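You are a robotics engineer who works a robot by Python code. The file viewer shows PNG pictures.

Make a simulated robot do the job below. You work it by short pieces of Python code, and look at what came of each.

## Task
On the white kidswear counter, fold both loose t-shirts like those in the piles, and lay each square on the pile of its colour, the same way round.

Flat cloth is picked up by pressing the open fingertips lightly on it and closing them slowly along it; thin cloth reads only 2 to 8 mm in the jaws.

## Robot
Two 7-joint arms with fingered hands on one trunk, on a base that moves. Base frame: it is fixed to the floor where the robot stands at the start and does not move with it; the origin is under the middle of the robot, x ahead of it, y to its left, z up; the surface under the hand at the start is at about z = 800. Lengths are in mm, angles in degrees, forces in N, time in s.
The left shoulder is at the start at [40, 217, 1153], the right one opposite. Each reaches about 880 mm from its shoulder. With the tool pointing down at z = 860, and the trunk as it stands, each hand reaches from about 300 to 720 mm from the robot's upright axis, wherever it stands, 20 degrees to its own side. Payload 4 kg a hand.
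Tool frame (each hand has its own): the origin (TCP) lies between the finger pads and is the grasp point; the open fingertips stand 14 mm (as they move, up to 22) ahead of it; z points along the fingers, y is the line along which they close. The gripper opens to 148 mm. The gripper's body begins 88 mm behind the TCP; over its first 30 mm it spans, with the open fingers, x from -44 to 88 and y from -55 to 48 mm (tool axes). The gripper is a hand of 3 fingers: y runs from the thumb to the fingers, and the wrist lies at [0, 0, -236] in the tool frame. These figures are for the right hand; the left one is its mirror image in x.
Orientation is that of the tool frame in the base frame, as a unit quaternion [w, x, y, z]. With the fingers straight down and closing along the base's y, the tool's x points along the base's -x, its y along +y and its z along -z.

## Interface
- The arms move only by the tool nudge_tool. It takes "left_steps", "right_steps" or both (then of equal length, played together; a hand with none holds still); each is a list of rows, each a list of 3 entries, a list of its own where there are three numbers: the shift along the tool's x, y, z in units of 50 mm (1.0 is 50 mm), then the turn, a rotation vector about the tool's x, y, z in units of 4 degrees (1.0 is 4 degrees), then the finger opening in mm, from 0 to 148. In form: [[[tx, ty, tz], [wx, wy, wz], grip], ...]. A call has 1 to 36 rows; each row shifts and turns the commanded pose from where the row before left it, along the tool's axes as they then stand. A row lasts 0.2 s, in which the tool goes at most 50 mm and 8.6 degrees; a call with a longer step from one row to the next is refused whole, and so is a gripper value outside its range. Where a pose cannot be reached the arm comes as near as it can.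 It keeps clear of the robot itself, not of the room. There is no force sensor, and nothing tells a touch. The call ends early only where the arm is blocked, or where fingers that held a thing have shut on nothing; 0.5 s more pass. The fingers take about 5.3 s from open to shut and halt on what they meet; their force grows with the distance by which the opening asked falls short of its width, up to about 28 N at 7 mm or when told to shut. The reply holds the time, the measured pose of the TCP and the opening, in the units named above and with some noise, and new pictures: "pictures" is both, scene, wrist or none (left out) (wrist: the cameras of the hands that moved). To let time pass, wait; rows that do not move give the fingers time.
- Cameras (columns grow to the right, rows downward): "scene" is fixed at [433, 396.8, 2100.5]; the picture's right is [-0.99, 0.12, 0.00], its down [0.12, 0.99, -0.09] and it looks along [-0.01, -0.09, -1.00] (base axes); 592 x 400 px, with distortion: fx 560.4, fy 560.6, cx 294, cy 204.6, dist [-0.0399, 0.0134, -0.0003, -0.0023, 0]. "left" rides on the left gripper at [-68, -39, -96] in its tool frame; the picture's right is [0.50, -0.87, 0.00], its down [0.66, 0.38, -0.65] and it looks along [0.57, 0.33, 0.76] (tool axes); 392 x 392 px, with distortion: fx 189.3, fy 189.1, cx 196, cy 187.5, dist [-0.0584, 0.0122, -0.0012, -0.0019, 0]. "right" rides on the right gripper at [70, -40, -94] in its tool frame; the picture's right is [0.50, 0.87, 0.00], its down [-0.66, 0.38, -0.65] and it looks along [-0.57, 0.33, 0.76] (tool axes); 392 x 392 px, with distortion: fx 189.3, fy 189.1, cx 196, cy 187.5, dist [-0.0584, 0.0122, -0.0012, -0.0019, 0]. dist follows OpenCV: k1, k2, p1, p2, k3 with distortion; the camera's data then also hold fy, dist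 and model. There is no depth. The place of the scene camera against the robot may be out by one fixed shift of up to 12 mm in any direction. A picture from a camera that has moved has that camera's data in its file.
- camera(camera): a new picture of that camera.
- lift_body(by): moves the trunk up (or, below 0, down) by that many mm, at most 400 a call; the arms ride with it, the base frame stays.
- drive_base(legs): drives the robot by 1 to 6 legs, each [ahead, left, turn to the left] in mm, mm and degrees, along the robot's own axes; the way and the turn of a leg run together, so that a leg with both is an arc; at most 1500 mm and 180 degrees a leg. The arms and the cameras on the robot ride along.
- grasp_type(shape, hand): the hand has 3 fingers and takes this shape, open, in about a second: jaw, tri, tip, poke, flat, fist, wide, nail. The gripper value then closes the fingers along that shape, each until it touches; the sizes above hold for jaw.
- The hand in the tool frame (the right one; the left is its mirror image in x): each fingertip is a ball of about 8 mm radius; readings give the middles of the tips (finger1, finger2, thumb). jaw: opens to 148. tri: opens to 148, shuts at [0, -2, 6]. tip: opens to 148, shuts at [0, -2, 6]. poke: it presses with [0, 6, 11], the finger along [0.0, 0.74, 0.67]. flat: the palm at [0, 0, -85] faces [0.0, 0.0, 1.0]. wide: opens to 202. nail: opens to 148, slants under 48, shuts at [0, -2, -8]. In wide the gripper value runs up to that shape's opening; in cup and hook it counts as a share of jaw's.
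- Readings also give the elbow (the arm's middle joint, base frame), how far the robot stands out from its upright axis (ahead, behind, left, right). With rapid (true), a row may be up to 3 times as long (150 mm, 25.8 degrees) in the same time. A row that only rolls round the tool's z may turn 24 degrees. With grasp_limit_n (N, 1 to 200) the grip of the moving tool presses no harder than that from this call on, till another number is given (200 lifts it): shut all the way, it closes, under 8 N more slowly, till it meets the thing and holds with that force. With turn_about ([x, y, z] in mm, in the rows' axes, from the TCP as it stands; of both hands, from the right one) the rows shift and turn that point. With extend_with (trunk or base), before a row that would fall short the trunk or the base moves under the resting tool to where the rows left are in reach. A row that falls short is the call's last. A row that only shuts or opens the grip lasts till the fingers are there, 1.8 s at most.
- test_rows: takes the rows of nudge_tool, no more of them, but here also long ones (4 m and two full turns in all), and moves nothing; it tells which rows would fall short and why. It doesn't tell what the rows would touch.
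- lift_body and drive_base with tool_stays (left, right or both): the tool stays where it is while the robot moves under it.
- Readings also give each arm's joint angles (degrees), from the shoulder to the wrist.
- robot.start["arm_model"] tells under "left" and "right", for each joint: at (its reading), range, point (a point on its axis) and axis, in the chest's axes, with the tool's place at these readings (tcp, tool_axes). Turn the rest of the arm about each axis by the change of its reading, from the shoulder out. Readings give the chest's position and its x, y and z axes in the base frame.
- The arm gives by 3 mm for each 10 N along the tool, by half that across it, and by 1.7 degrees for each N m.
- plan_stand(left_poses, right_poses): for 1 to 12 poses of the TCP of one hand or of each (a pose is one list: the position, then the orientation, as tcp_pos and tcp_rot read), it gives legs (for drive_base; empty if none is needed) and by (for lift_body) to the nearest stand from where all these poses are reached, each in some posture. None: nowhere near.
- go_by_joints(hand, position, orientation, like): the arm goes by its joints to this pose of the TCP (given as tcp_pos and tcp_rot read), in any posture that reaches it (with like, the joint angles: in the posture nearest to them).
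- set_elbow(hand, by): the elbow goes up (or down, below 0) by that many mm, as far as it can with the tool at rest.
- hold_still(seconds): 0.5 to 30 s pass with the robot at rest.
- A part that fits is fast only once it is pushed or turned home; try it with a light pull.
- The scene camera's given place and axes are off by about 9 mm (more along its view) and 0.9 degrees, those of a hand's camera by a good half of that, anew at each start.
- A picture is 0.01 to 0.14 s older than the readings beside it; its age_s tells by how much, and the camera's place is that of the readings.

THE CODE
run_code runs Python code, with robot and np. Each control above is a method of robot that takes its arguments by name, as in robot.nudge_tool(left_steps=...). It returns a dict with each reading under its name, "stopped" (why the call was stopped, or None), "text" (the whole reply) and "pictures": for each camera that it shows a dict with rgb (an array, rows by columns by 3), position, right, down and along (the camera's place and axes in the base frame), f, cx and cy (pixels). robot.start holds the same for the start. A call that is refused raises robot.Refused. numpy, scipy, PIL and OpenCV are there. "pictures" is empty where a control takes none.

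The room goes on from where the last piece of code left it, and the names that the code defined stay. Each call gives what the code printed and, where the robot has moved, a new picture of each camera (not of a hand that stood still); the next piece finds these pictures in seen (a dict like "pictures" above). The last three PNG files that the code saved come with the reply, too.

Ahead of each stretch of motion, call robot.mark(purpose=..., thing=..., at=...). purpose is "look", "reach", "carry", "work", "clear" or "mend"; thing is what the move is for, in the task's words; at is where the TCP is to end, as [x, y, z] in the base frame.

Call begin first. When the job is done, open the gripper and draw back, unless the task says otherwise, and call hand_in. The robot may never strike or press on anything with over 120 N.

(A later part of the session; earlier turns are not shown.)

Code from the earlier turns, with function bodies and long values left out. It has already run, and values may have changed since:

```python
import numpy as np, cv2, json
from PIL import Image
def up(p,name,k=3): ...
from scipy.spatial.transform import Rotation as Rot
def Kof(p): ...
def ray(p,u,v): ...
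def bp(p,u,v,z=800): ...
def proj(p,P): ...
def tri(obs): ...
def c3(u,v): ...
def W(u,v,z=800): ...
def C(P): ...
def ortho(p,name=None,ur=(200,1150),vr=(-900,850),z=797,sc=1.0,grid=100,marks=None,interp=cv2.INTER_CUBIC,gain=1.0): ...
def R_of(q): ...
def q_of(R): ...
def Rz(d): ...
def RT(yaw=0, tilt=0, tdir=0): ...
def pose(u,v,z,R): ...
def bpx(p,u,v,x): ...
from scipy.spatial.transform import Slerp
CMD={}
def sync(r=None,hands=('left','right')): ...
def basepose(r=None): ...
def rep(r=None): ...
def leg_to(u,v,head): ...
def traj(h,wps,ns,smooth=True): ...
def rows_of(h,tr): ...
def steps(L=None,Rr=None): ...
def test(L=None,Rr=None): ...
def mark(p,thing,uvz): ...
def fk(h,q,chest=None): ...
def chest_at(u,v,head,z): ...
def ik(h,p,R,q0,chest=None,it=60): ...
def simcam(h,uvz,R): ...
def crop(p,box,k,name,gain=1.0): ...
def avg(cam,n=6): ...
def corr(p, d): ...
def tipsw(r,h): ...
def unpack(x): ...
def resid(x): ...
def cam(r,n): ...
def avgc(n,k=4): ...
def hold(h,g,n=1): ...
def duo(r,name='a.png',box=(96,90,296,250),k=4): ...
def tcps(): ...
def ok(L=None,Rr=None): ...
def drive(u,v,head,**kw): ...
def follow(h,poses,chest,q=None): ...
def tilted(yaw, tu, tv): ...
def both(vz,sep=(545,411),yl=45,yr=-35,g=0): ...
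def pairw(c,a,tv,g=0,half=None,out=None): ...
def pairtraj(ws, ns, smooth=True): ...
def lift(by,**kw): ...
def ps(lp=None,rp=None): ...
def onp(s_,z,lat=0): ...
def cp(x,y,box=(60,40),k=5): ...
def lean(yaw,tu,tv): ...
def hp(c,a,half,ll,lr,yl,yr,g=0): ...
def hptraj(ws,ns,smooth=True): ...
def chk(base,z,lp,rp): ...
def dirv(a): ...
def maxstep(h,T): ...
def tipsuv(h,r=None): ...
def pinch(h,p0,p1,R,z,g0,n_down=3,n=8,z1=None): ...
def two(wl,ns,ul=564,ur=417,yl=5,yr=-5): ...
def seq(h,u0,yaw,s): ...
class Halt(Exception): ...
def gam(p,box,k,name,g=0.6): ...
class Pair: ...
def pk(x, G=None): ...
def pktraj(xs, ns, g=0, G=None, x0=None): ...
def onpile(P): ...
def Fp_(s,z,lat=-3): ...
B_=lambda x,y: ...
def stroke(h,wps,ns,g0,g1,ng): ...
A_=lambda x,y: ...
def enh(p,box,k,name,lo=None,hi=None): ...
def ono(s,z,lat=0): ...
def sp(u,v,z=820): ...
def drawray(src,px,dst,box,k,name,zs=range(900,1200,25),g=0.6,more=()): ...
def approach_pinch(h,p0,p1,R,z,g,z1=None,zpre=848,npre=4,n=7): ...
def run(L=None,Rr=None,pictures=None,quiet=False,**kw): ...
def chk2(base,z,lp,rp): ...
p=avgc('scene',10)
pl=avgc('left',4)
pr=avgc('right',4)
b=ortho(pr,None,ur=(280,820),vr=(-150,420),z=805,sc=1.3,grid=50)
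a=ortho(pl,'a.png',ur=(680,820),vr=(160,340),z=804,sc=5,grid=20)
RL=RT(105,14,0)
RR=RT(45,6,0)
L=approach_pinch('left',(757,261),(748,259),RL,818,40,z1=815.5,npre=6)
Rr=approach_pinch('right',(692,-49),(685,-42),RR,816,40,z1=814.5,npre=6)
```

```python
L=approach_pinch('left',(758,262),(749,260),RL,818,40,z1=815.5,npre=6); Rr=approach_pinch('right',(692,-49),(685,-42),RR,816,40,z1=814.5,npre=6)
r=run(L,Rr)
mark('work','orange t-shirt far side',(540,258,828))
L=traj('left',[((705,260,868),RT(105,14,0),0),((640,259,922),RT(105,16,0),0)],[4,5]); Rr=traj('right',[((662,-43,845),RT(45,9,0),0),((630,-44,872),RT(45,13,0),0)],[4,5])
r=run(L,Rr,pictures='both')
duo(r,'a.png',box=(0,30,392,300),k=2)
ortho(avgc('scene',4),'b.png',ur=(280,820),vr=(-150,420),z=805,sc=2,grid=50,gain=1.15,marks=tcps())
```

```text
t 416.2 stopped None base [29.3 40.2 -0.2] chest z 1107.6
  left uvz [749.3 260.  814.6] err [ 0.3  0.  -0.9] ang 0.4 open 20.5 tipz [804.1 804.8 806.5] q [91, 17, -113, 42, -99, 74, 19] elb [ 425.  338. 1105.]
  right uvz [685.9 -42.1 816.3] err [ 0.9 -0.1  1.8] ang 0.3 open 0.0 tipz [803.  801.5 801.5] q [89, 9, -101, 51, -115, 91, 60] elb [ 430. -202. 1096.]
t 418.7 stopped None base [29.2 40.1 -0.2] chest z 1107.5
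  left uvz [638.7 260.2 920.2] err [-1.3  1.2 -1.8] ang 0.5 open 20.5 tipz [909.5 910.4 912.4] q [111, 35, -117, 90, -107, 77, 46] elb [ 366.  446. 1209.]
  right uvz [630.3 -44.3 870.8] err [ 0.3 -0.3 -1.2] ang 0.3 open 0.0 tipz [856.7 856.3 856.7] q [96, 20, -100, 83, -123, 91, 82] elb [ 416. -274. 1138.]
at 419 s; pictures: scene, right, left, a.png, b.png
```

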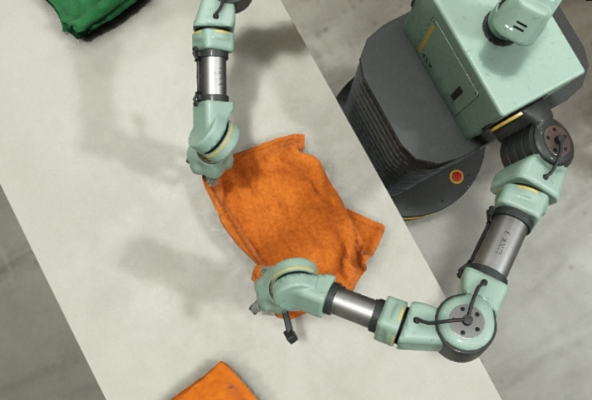

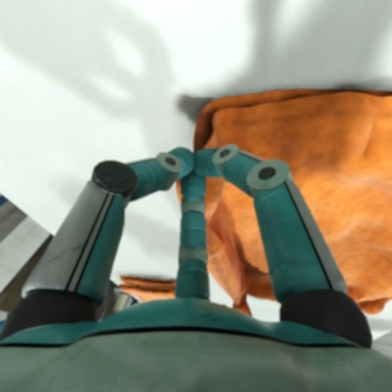

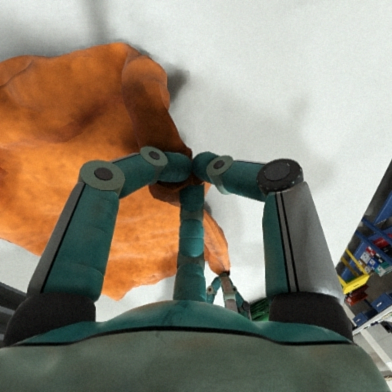

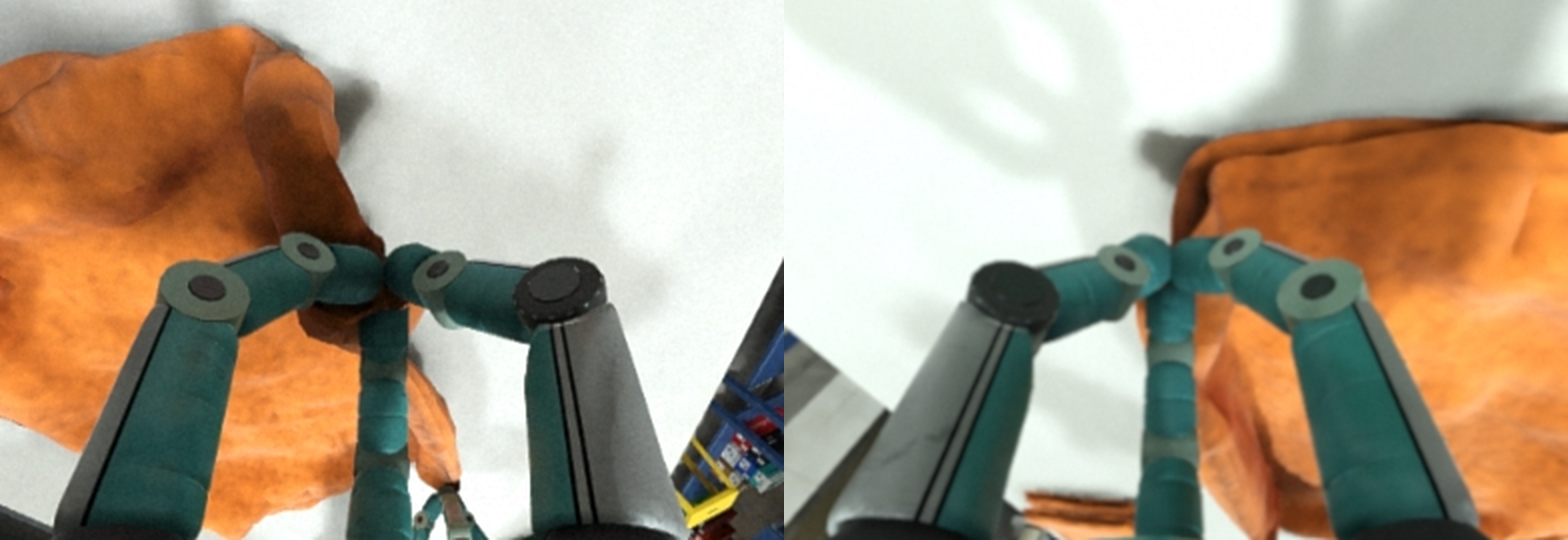

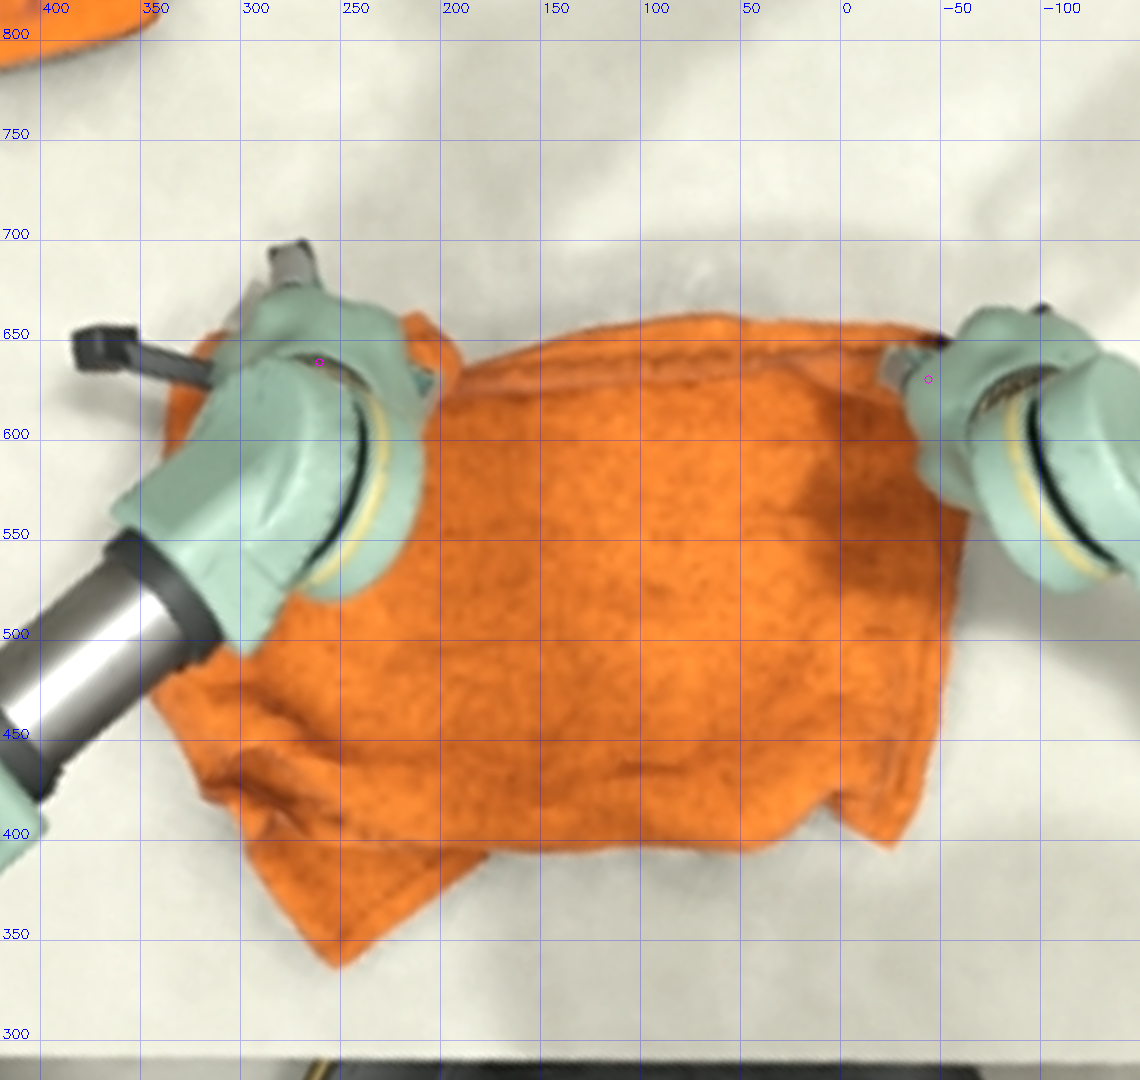

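```python
L=traj('left',[((590,258,885),RT(105,19,0),0),((540,257,838),RT(105,22,0),0)],[4,5]); Rr=traj('right',[((597,-44,862),RT(45,17,0),0),((566,-44,833),RT(45,22,0),0)],[4,5])
r=run(L,Rr,pictures='both')
duo(r,'a.png',box=(0,30,392,300),k=2)
ortho(avgc('scene',6),'b.png',ur=(280,720),vr=(-150,420),z=810,sc=2.2,grid=50,gain=1.15,marks=tcps())
a=ortho(avgc('left'),None,ur=(450,700),vr=(180,400),z=808,sc=3,grid=20); b=ortho(avgc('right'),None,ur=(450,700),vr=(-120,100),z=808,sc=3,grid=20)
Image.fromarray(np.hstack([a,b])).save('c.png')
```

```text
t 422.1 stopped None base [29.2 40.1 -0.2] chest z 1107.6
  left uvz [538.9 258.7 835.8] err [-1.1  1.7 -2.2] ang 0.2 open 20.5 tipz [824.7 825.8 829.1] q [105, 44, -121, 120, -135, 73, 78] elb [ 343.  494. 1167.]
  right uvz [565.8 -44.9 832.3] err [-0.2 -0.9 -0.7] ang 0.2 open 0.0 tipz [817.2 818.4 819.3] q [92, 26, -103, 108, -141, 90, 106] elb [ 405. -309. 1115.]
at 422 s; pictures: scene, right, left, a.png, b.png, c.png
```

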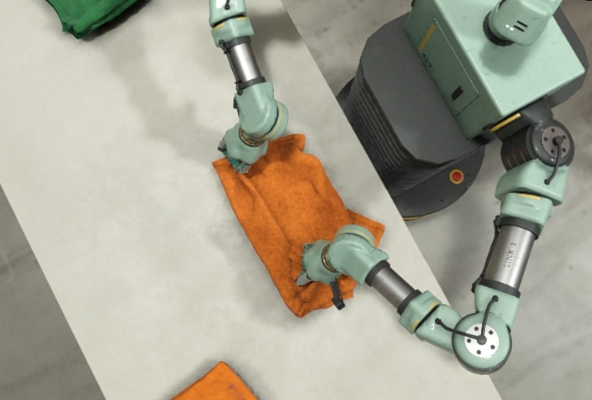

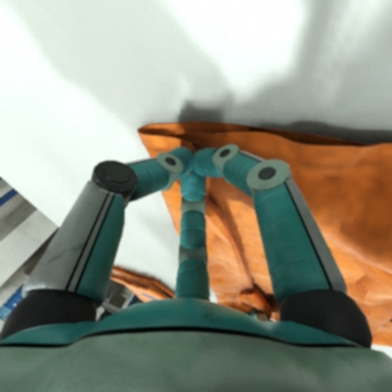

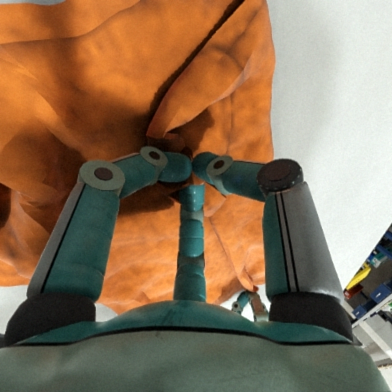

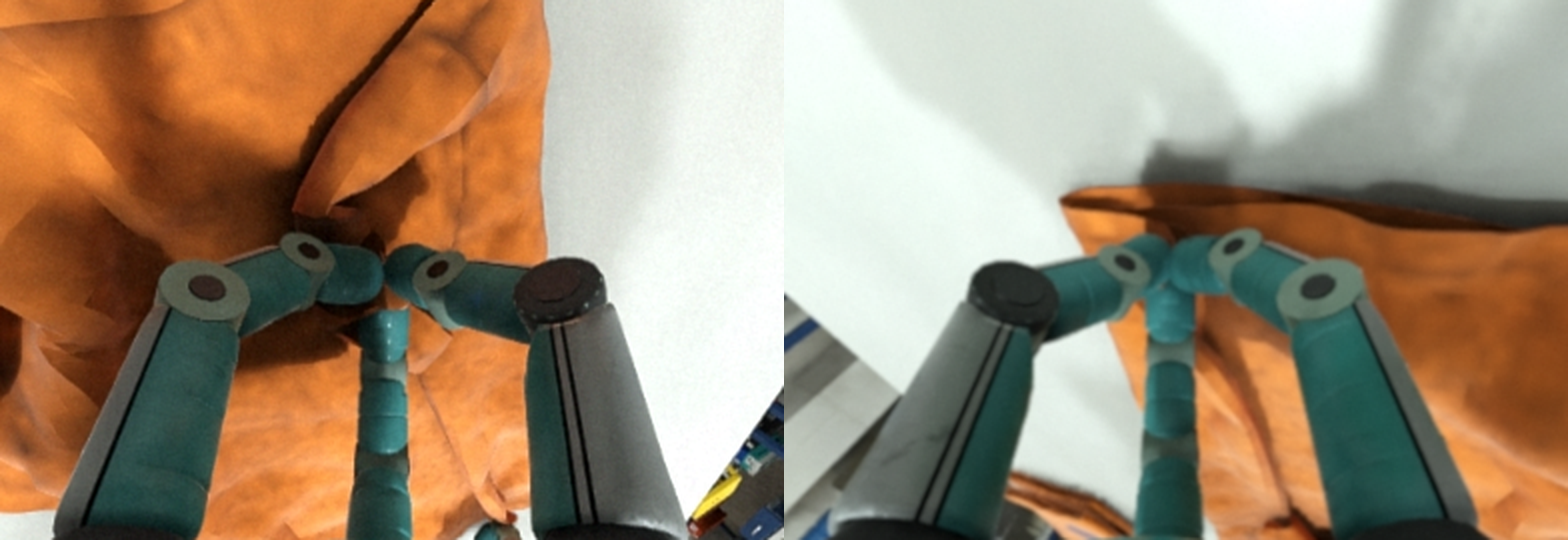

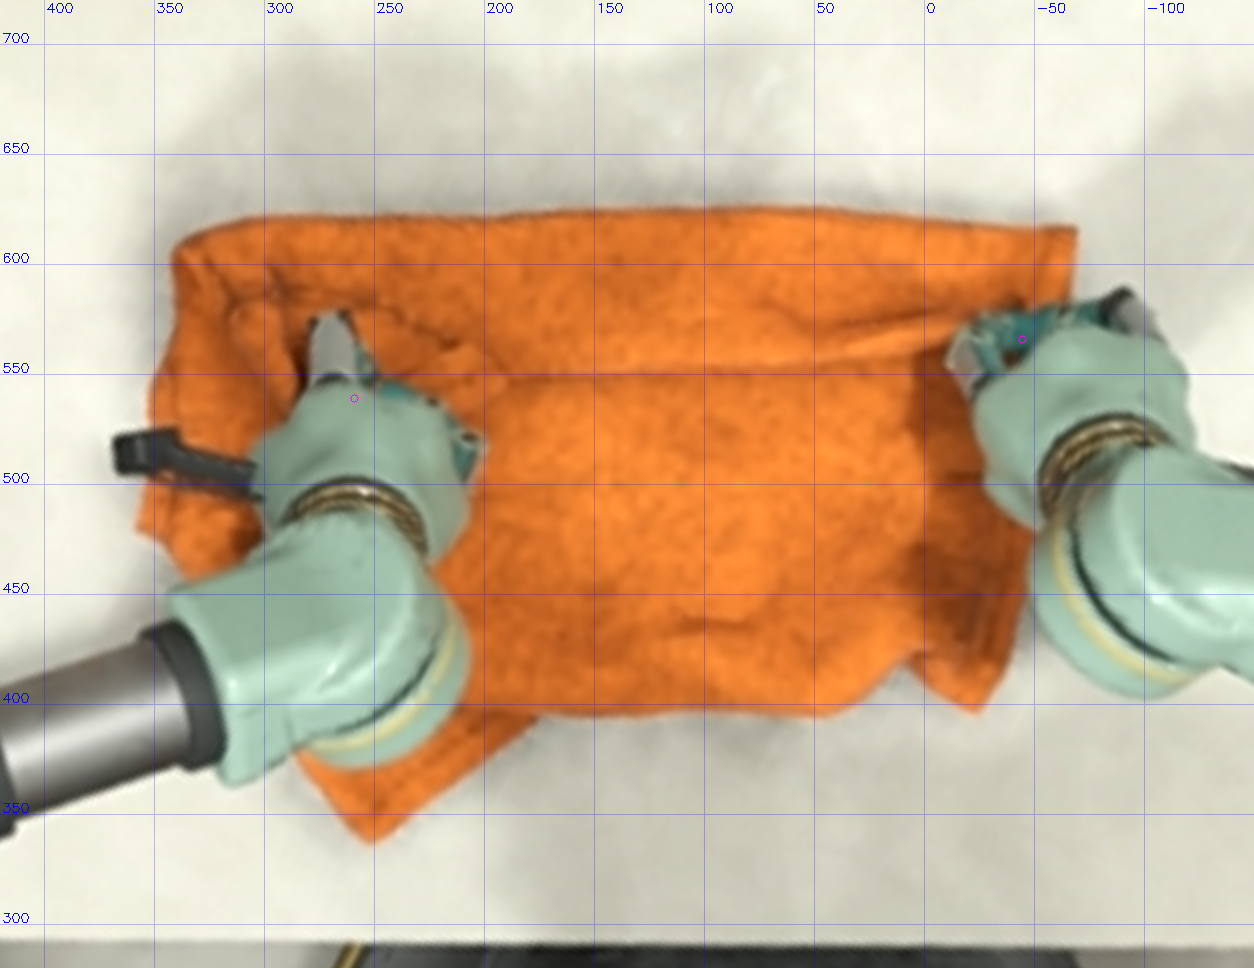

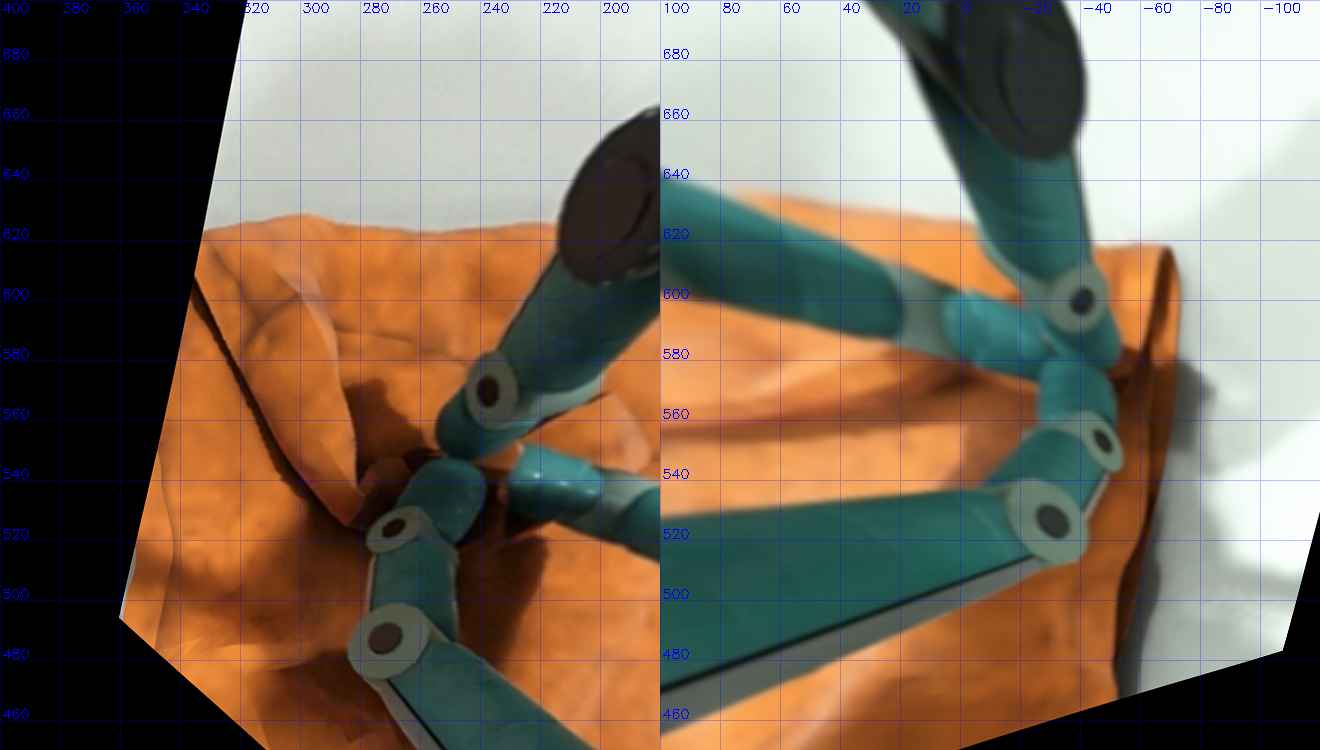

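```python
mark('clear','orange t-shirt far side',(490,257,880))
def release(h,p0,p1,R0,R1,g0,g1=40,no=5,ns=3):
    T=[]
    sl=Slerp([0,1],Rot.from_matrix([R0,R1])); N=no+ns
    for i in range(1,N+1):
        f=i/N; e=f**1.6
        T.append((W(*(np.array(p0)*(1-e)+np.array(p1)*e)),sl(f).as_matrix(),float(g0+(g1-g0)*min(1,i/no))))
    return T
def chain(h,T,wps,ns):
    old=CMD[h]; CMD[h]=list(T[-1]); T2=traj(h,wps,ns); CMD[h]=old; return T+T2
L=release('left',(539,257,831),(492,256,831),RT(105,22,0),RT(100,6,0),20)
Rr=release('right',(566,-44,827),(543,-46,828),RT(45,22,0),RT(48,8,0),4,36)
RL=RT(22,9,180); RR=RT(104,6,10)
L=chain('left',L,[((475,256,865),RT(88,2,0),40),((362,250,870),RL,40)],[2,9])
Rr=chain('right',Rr,[((532,-47,862),RT(56,6,0),38),((407,-20,865),RR,38)],[2,9])
print(ok(L,Rr),maxstep('left',L),maxstep('right',Rr))
print(ok(L+[(W(352,250,816),RL,40.)],Rr+[(W(405,-20,816),RR,40.)]))
r=run(L[:10],Rr[:10],quiet=True)
mark('reach','orange t-shirt sleeve and hem',(355,250,816))
r=run(L[10:],Rr[10:],pictures='both')
ortho(avgc('scene',6),'b.png',ur=(280,720),vr=(-150,420),z=810,sc=2.2,grid=50,gain=1.15,marks=tcps())
a=ortho(avgc('left'),None,ur=(300,480),vr=(150,350),z=804,sc=3.5,grid=20); b=ortho(avgc('right'),None,ur=(340,520),vr=(-100,100),z=804,sc=3.5,grid=20)
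Image.fromarray(np.hstack([a,b])).save('c.png')
```

```text
OK (np.float64(23.1), np.float64(7.4)) (np.float64(22.3), np.float64(5.3))
OK
t 426.8 stopped None base [29.2 40.1 -0.2] chest z 1107.6
  left uvz [360.9 253.1 867.7] err [-1.1  3.1 -2.3] ang 0.4 open 38.0 tipz [851.3 858.3 852.3] q [116, 45, -126, 132, -100, 80, -14] elb [ 324.  497. 1216.]
  right uvz [406.8 -21.1 864.8] err [-0.2 -1.1 -0.2] ang 0.2 open 38.2 tipz [849.6 849.7 853.7] q [101, 24, -104, 128, -122, 92, 62] elb [ 404. -297. 1165.]
at 427 s; pictures: scene, right, left, b.png, c.png
```

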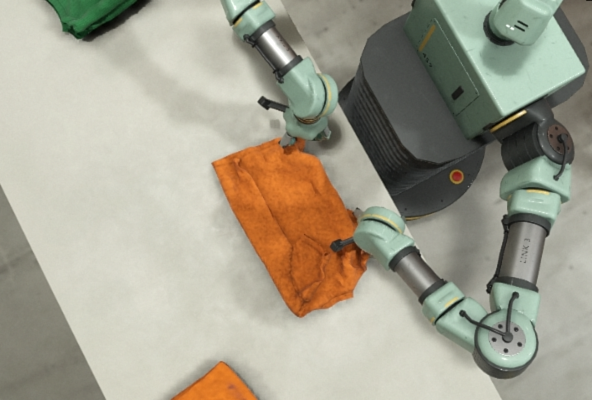

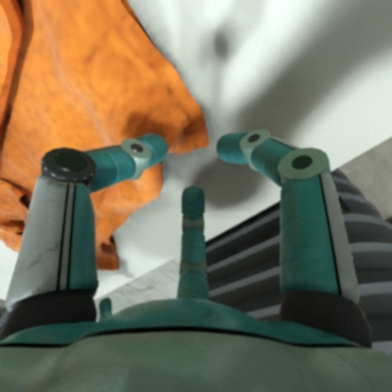

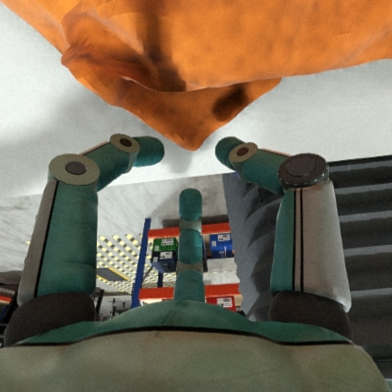

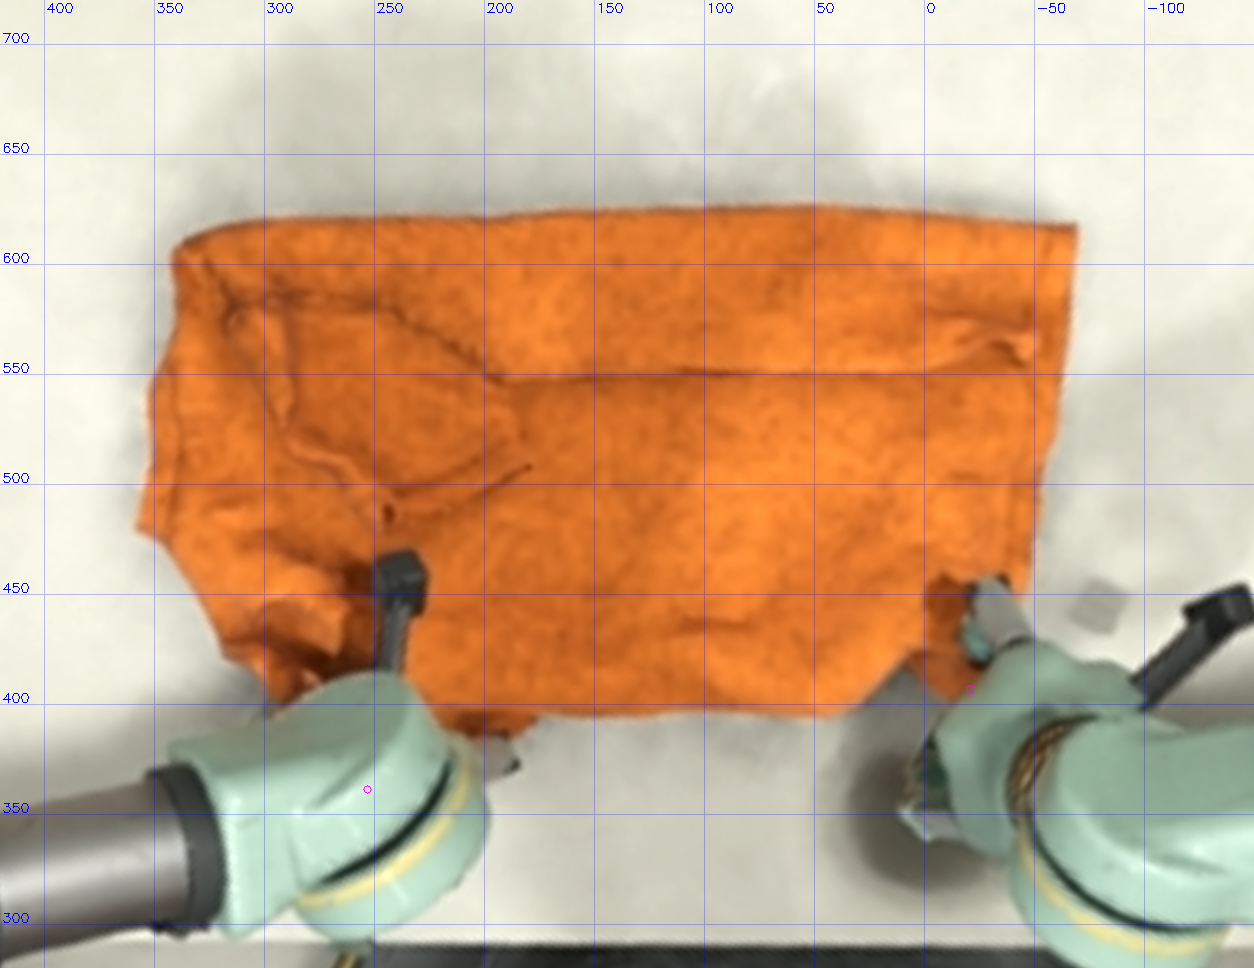

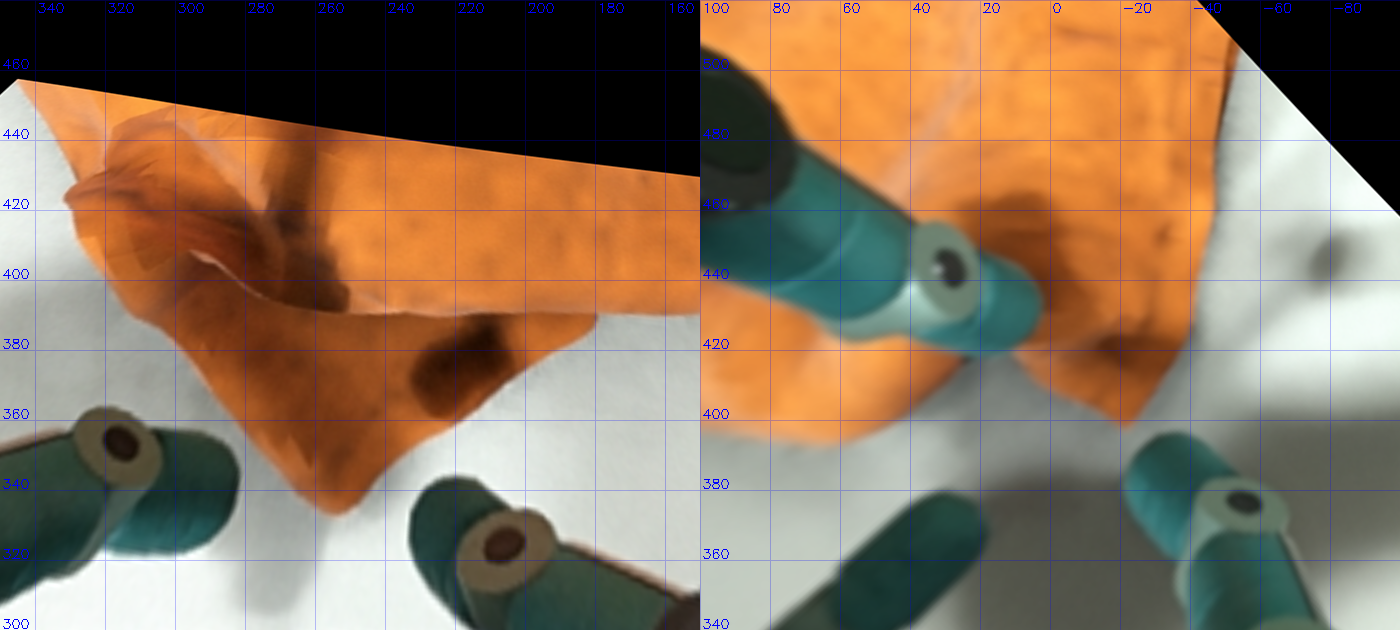

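```python
L=pinch('left',(352,251),(360,250),RL,817,40,n_down=4,n=7,z1=815); Rr=pinch('right',(409,-19),(418,-17),RR,815.5,38,n_down=4,n=7,z1=814.5)
L+=[L[-1]]*2; Rr+=[Rr[-1]]*2
r=run(L,Rr)
mark('work','orange t-shirt near side',(540,258,835))
L=traj('left',[((375,259,870),RT(22,10,180),0),((438,260,924),RT(22,14,180),0)],[4,5]); Rr=traj('right',[((428,-22,845),RT(104,0,0),0),((452,-27,868),RT(104,9,180),0)],[4,5])
r=run(L,Rr,pictures='both')
duo(r,'a.png',box=(0,0,392,300),k=2)
ortho(avgc('scene',4),'b.png',ur=(280,720),vr=(-150,420),z=810,sc=2.2,grid=50,gain=1.15,marks=tcps())
```

```text
t 429.5 stopped None base [29.2 40.1 -0.2] chest z 1106.7
  left uvz [358.8 252.4 813.5] err [-1.2  2.4 -1.5] ang 0.4 open 20.9 tipz [804.2 806.2 803.2] q [107, 44, -126, 131, -109, 77, -9] elb [ 339.  497. 1173.]
  right uvz [417.6 -17.9 814.1] err [-0.4 -0.9 -0.4] ang 0.3 open 19.9 tipz [805.2 805.6 805.4] q [95, 23, -108, 124, -128, 89, 62] elb [ 411. -291. 1128.]
t 431.8 stopped None base [29.2 40.1 -0.2] chest z 1107.5
  left uvz [437.3 261.9 922.4] err [-0.7  1.9 -1.6] ang 0.3 open 20.4 tipz [912.6 915.9 911.8] q [119, 41, -122, 110, -90, 94, -39] elb [ 332.  479. 1235.]
  right uvz [452.3 -27.6 866.9] err [ 0.3 -0.6 -1.1] ang 0.4 open 18.6 tipz [858.7 858.8 855.7] q [100, 23, -105, 105, -103, 94, 36] elb [ 408. -290. 1162.]
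at 432 s; pictures: scene, right, left, a.png, b.png
```

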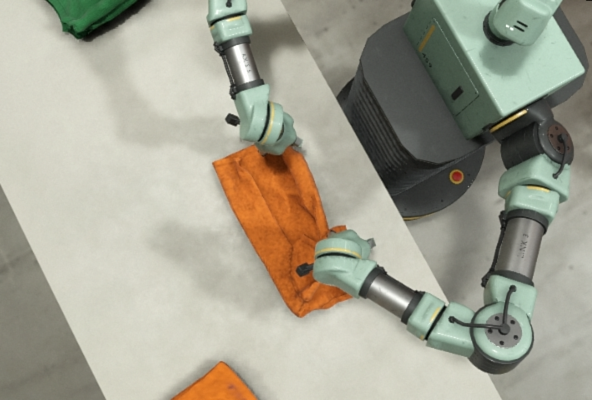

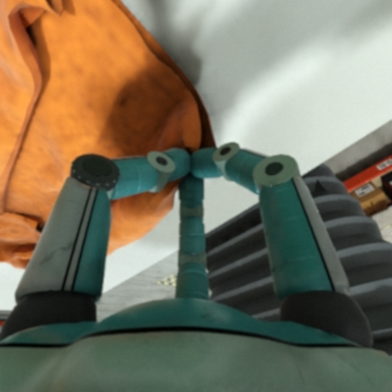

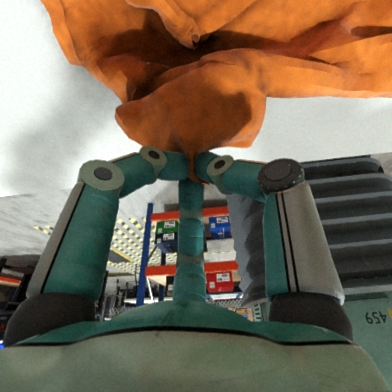

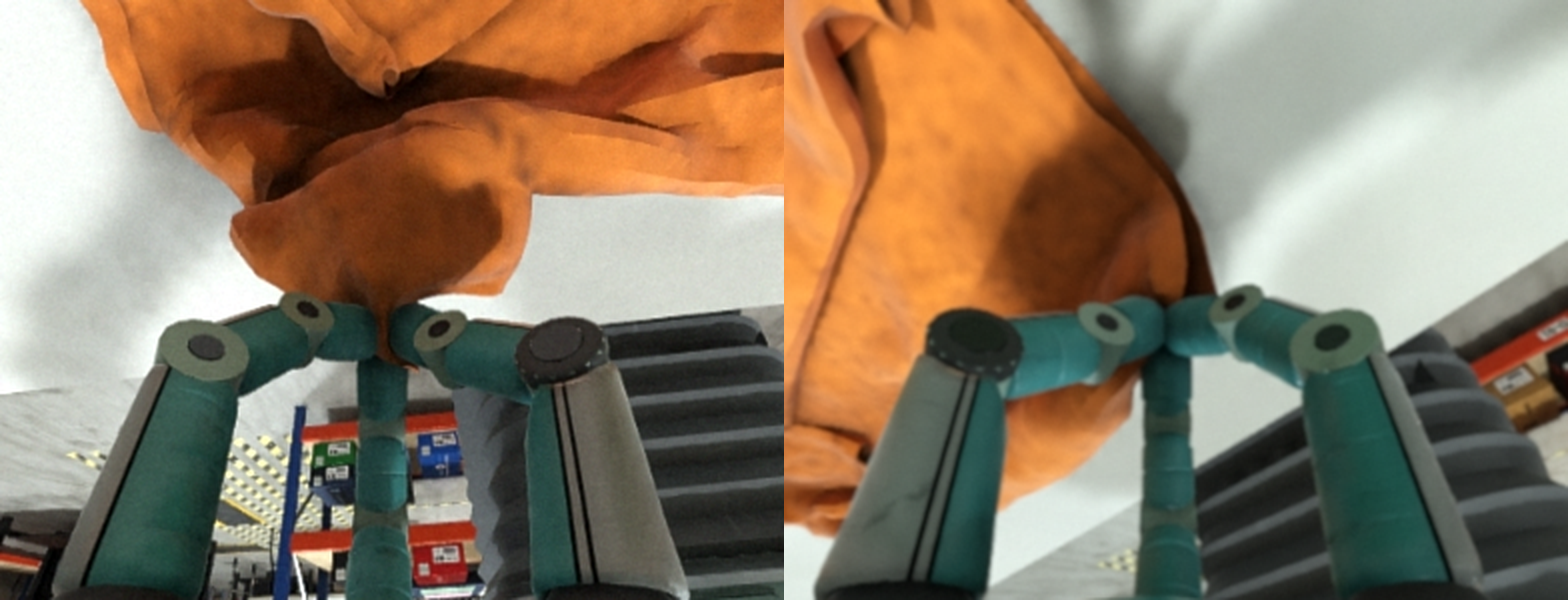

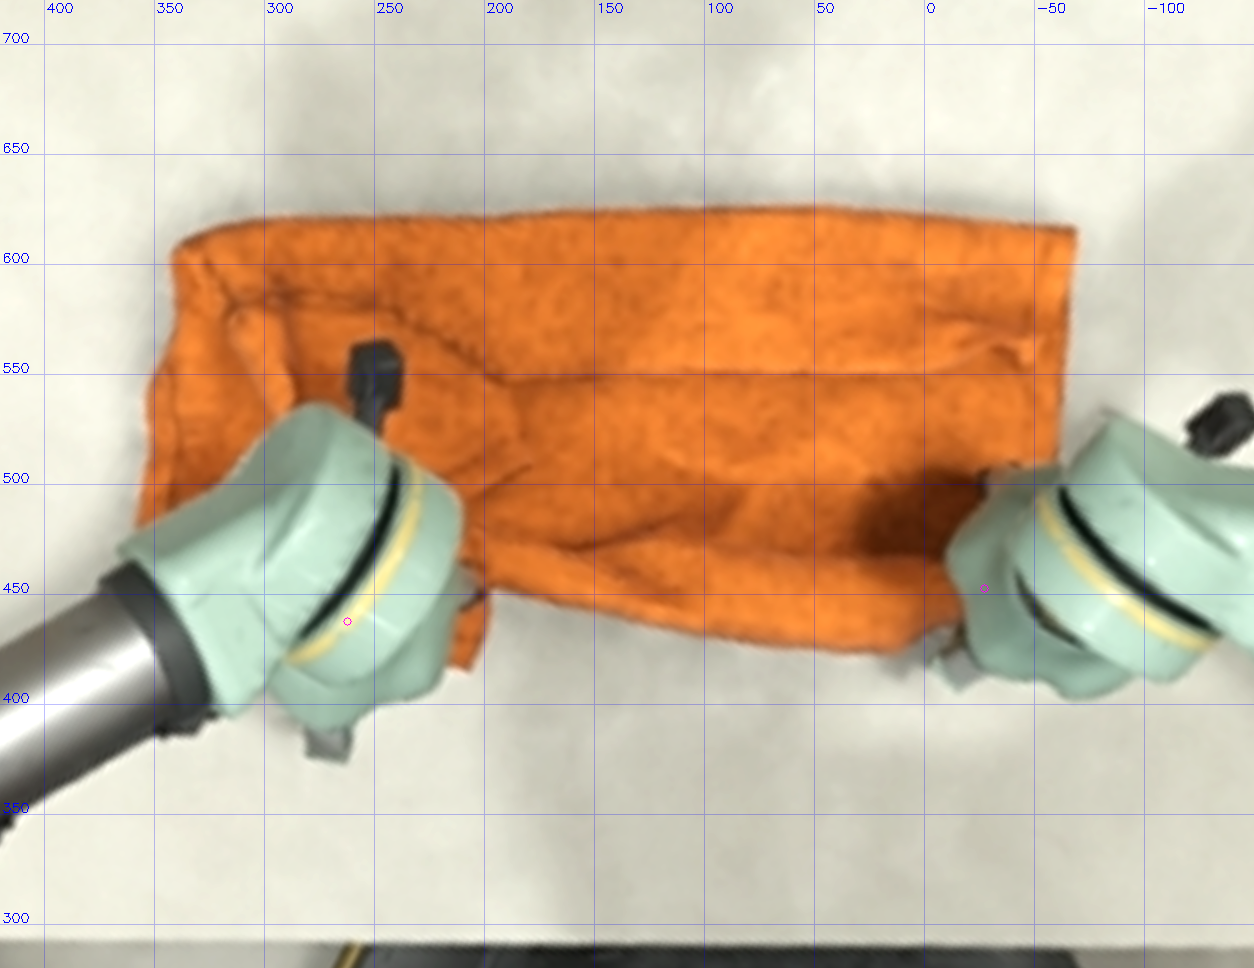

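```python
import inspect
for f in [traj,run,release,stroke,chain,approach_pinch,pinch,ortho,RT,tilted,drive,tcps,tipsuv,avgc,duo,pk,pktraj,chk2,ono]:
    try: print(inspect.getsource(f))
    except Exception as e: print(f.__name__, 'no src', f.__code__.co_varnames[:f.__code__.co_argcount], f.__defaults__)
print(tcps())
p=avgc('scene',4)
ortho(p,'o.png',(330,750),(-150,450),805,2,50,[],1.0)
```

```text
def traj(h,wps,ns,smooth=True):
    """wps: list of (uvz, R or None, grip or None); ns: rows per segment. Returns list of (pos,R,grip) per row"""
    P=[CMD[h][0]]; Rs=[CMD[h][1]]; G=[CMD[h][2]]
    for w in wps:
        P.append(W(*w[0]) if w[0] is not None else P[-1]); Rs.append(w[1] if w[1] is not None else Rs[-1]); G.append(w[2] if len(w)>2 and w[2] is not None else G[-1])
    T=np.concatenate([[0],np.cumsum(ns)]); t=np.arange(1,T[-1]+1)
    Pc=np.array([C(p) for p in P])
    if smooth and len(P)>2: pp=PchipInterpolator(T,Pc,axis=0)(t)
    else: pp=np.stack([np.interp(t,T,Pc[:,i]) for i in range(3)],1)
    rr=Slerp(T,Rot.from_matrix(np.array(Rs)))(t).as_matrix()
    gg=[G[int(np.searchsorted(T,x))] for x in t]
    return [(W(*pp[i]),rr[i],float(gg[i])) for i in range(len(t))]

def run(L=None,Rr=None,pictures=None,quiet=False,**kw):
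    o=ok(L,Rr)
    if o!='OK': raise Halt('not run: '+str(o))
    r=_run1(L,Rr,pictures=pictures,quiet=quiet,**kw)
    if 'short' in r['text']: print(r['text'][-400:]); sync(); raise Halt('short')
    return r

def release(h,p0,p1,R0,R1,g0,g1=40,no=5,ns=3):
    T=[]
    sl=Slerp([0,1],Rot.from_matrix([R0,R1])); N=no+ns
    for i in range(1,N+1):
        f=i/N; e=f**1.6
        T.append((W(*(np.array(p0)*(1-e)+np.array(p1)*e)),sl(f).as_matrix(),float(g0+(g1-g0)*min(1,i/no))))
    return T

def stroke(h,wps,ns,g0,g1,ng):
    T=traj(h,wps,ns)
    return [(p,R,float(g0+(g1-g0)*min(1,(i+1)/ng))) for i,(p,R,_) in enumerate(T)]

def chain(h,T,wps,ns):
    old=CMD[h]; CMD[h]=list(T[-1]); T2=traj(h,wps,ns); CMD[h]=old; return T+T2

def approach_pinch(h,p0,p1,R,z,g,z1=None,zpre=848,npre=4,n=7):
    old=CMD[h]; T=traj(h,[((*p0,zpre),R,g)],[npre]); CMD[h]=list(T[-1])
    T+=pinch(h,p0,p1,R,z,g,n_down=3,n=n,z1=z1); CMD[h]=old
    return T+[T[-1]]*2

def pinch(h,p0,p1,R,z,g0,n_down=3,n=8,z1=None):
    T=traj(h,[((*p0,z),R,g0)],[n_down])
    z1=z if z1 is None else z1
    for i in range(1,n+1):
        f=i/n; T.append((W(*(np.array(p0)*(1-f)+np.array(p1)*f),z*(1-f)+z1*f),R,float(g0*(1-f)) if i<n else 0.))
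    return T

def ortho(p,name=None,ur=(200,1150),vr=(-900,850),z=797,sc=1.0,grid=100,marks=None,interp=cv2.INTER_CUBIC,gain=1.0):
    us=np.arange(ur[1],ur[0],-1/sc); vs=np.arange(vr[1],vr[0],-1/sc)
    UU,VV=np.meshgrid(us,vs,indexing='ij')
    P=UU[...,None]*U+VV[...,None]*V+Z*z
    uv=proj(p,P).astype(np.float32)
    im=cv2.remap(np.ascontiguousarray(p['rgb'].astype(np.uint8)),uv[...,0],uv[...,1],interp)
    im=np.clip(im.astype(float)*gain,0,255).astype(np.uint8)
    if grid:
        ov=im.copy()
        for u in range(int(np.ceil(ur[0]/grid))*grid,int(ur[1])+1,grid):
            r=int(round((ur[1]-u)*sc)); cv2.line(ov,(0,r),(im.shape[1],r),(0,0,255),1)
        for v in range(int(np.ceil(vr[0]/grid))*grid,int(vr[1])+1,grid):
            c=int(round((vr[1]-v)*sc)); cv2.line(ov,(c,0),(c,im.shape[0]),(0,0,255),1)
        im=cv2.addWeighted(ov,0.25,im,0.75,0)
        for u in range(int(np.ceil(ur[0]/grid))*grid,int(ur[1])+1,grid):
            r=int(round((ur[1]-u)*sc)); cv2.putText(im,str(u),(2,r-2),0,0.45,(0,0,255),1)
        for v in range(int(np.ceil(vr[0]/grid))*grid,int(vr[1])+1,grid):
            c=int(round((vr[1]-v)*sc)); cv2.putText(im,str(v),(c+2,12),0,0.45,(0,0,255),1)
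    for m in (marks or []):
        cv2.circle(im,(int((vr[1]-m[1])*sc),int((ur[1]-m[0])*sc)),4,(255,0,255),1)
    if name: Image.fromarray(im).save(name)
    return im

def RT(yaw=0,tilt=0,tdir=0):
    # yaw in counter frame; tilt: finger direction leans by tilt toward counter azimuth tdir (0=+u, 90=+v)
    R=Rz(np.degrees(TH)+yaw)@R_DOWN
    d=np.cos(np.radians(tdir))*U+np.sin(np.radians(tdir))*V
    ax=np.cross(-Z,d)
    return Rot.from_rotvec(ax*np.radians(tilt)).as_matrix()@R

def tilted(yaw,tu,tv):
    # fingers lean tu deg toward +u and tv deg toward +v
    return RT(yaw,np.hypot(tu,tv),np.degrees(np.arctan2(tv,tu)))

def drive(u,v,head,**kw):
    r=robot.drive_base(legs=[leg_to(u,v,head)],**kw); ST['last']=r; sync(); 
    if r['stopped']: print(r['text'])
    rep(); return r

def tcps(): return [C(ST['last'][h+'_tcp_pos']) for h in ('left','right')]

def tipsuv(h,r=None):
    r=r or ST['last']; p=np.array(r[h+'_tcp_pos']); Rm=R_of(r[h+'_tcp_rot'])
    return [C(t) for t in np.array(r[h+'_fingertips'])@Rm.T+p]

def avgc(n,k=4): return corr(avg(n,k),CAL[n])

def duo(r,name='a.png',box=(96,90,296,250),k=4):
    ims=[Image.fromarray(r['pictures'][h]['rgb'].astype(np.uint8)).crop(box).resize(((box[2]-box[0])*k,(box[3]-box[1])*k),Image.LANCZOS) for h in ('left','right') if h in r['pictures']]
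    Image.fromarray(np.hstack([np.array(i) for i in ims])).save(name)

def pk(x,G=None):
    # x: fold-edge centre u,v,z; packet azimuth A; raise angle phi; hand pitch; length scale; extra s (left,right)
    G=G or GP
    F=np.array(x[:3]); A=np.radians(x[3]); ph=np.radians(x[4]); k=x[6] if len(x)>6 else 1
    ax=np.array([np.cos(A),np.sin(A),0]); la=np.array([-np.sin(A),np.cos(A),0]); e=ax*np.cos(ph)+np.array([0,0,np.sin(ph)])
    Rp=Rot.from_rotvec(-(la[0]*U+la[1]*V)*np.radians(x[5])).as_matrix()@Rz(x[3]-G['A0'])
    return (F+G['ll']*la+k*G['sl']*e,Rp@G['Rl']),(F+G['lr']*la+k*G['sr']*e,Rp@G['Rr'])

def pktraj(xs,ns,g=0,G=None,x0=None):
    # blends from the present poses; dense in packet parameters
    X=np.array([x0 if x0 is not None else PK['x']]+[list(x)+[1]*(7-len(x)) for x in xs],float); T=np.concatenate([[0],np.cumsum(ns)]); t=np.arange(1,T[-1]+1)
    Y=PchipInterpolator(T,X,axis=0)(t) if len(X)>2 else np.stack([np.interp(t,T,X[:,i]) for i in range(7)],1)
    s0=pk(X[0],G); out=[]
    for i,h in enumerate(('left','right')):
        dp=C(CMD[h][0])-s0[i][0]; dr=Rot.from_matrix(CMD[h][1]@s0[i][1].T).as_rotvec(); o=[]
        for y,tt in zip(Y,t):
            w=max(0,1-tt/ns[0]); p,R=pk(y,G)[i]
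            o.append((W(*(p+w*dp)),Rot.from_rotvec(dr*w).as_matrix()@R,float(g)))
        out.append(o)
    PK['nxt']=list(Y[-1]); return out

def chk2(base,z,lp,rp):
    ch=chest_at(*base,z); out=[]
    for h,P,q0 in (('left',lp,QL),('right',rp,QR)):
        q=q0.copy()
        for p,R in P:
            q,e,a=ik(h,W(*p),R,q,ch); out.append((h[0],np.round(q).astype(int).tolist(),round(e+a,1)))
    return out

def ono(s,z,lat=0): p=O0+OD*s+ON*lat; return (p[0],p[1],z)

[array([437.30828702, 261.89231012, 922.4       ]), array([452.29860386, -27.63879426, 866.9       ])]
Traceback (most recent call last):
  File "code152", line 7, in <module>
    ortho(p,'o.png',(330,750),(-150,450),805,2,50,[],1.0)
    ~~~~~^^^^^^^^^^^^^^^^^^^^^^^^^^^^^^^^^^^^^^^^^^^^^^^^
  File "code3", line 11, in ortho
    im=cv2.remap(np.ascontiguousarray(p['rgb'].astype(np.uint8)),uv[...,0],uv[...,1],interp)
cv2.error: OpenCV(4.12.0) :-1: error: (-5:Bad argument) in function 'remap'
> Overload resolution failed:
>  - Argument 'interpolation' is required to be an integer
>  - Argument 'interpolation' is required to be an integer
at 432 s; pictures: none, as the robot has not moved
```

```python
p=avgc('scene',4)
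ortho(p,'o.png',ur=(330,1080),vr=(-150,650),z=805,sc=1.3,grid=50)
pl=avgc('left',2); pr=avgc('right',2)
Image.fromarray(np.hstack([cv2.resize(x['rgb'].astype(np.uint8),None,fx=2,fy=2,interpolation=cv2.INTER_CUBIC) for x in (pl,pr)])).save('a.png')
print(CMD['left'][2],CMD['right'][2], C(CMD['left'][0]), C(CMD['right'][0]))
```

```text
0.0 0.0 [438. 260. 924.] [452. -27. 868.]
at 432 s; pictures: o.png, a.png
```

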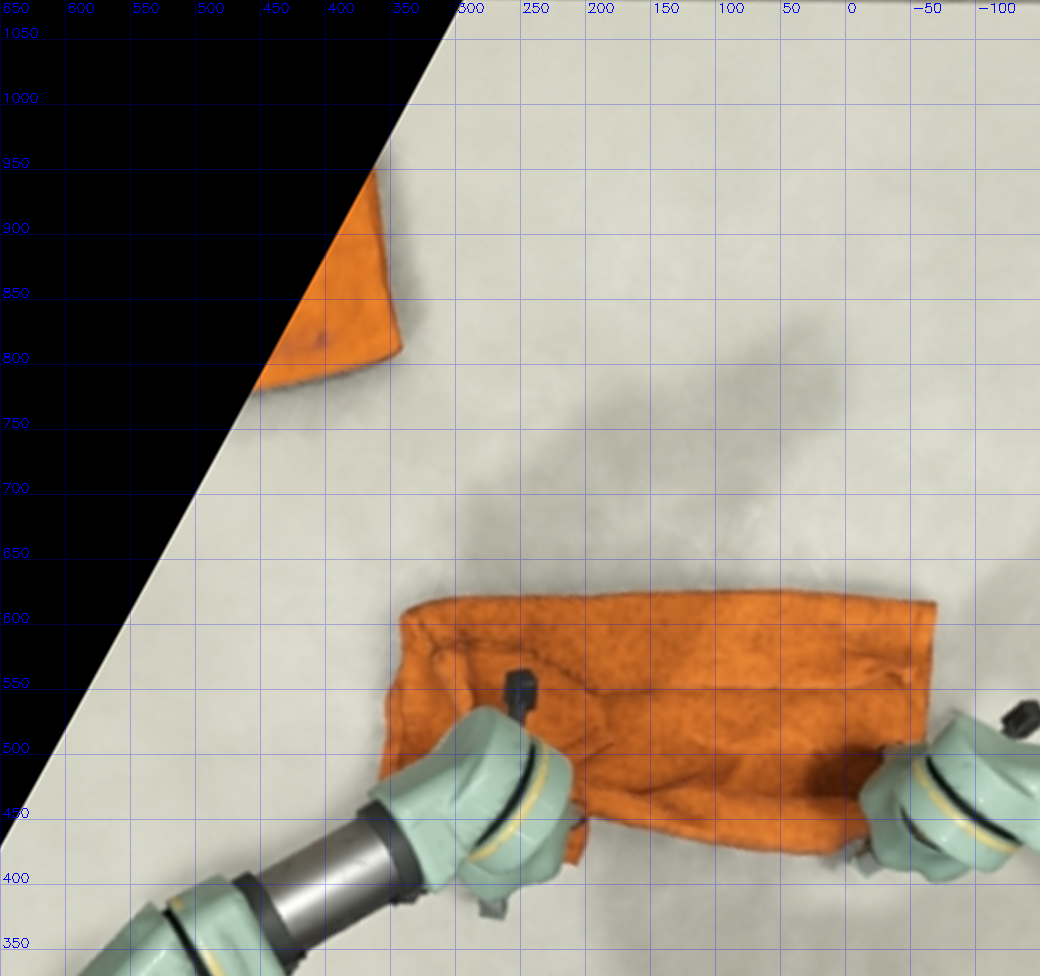

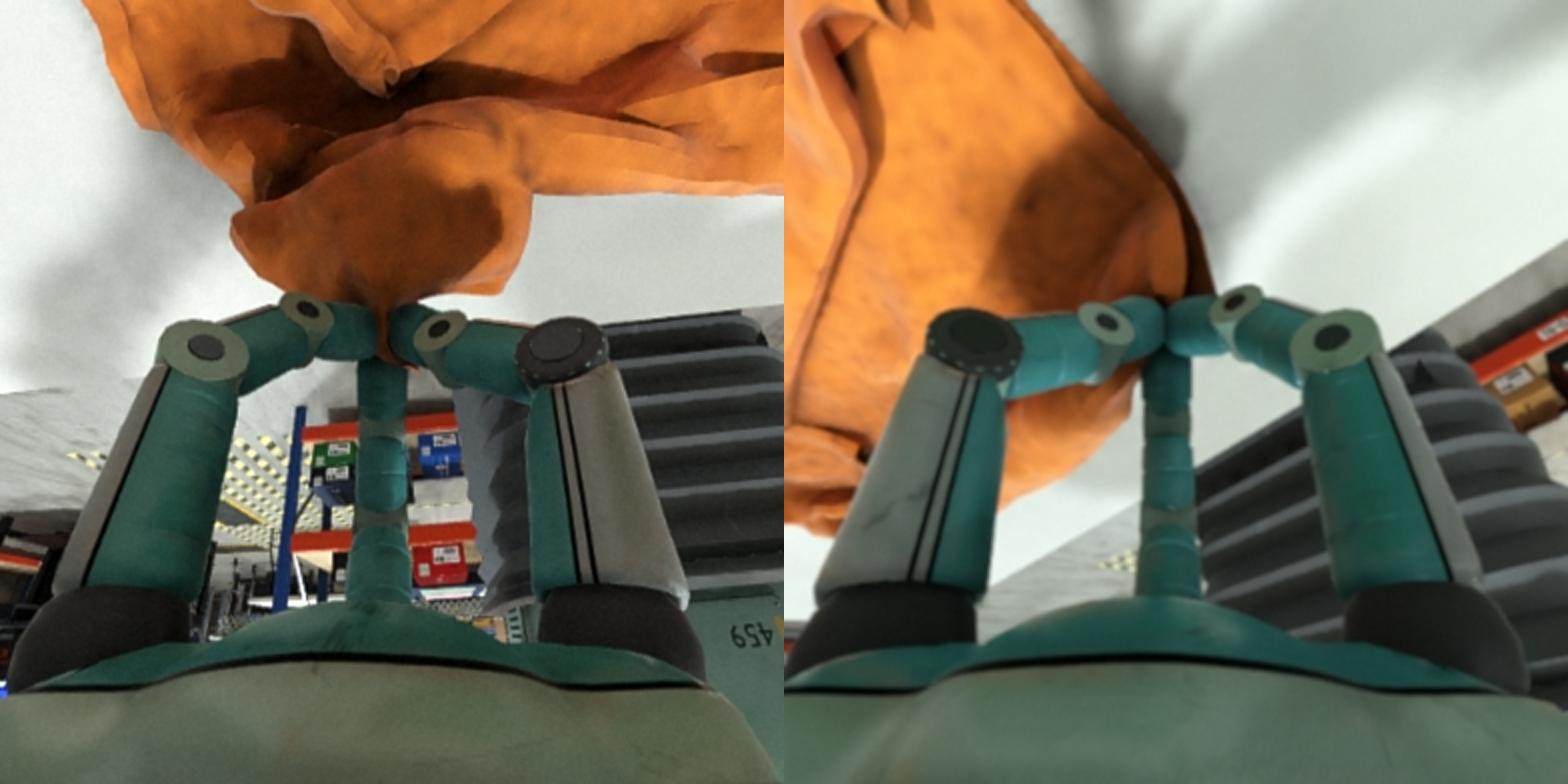

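```python
mark('work','orange t-shirt: fold near side over',(535,257,845))
L=traj('left',[((490,259,893),RT(22,17,180),0),((535,257,848),RT(22,20,180),0)],[5,5])
Rr=traj('right',[((482,-30,860),RT(104,15,180),0),((502,-32,838),RT(104,20,180),0)],[5,5])
print(ok(L,Rr))
r=run(L,Rr,pictures='both')
p=avgc('scene',4)
ortho(p,'o.png',ur=(330,750),vr=(-150,450),z=808,sc=2,grid=50)
Image.fromarray(np.hstack([cv2.resize(r['pictures'][h]['rgb'].astype(np.uint8),None,fx=2,fy=2,interpolation=cv2.INTER_CUBIC) for h in ('left','right')])).save('a.png')
```

```text
OK
t 434.4 stopped None base [29.2 40.1 -0.2] chest z 1107.5
  left uvz [534.7 258.9 846.1] err [-0.3  1.9 -1.9] ang 0.4 open 20.4 tipz [835.8 840.5 835.1] q [104, 28, -125, 77, -87, 98, -61] elb [ 395.  408. 1174.]
  right uvz [502.4 -33.1 836.9] err [ 0.4 -1.1 -1.1] ang 0.3 open 18.6 tipz [828.9 829.5 824. ] q [96, 17, -109, 81, -96, 101, 12] elb [ 422. -253. 1135.]
at 435 s; pictures: scene, right, left, o.png, a.png
```

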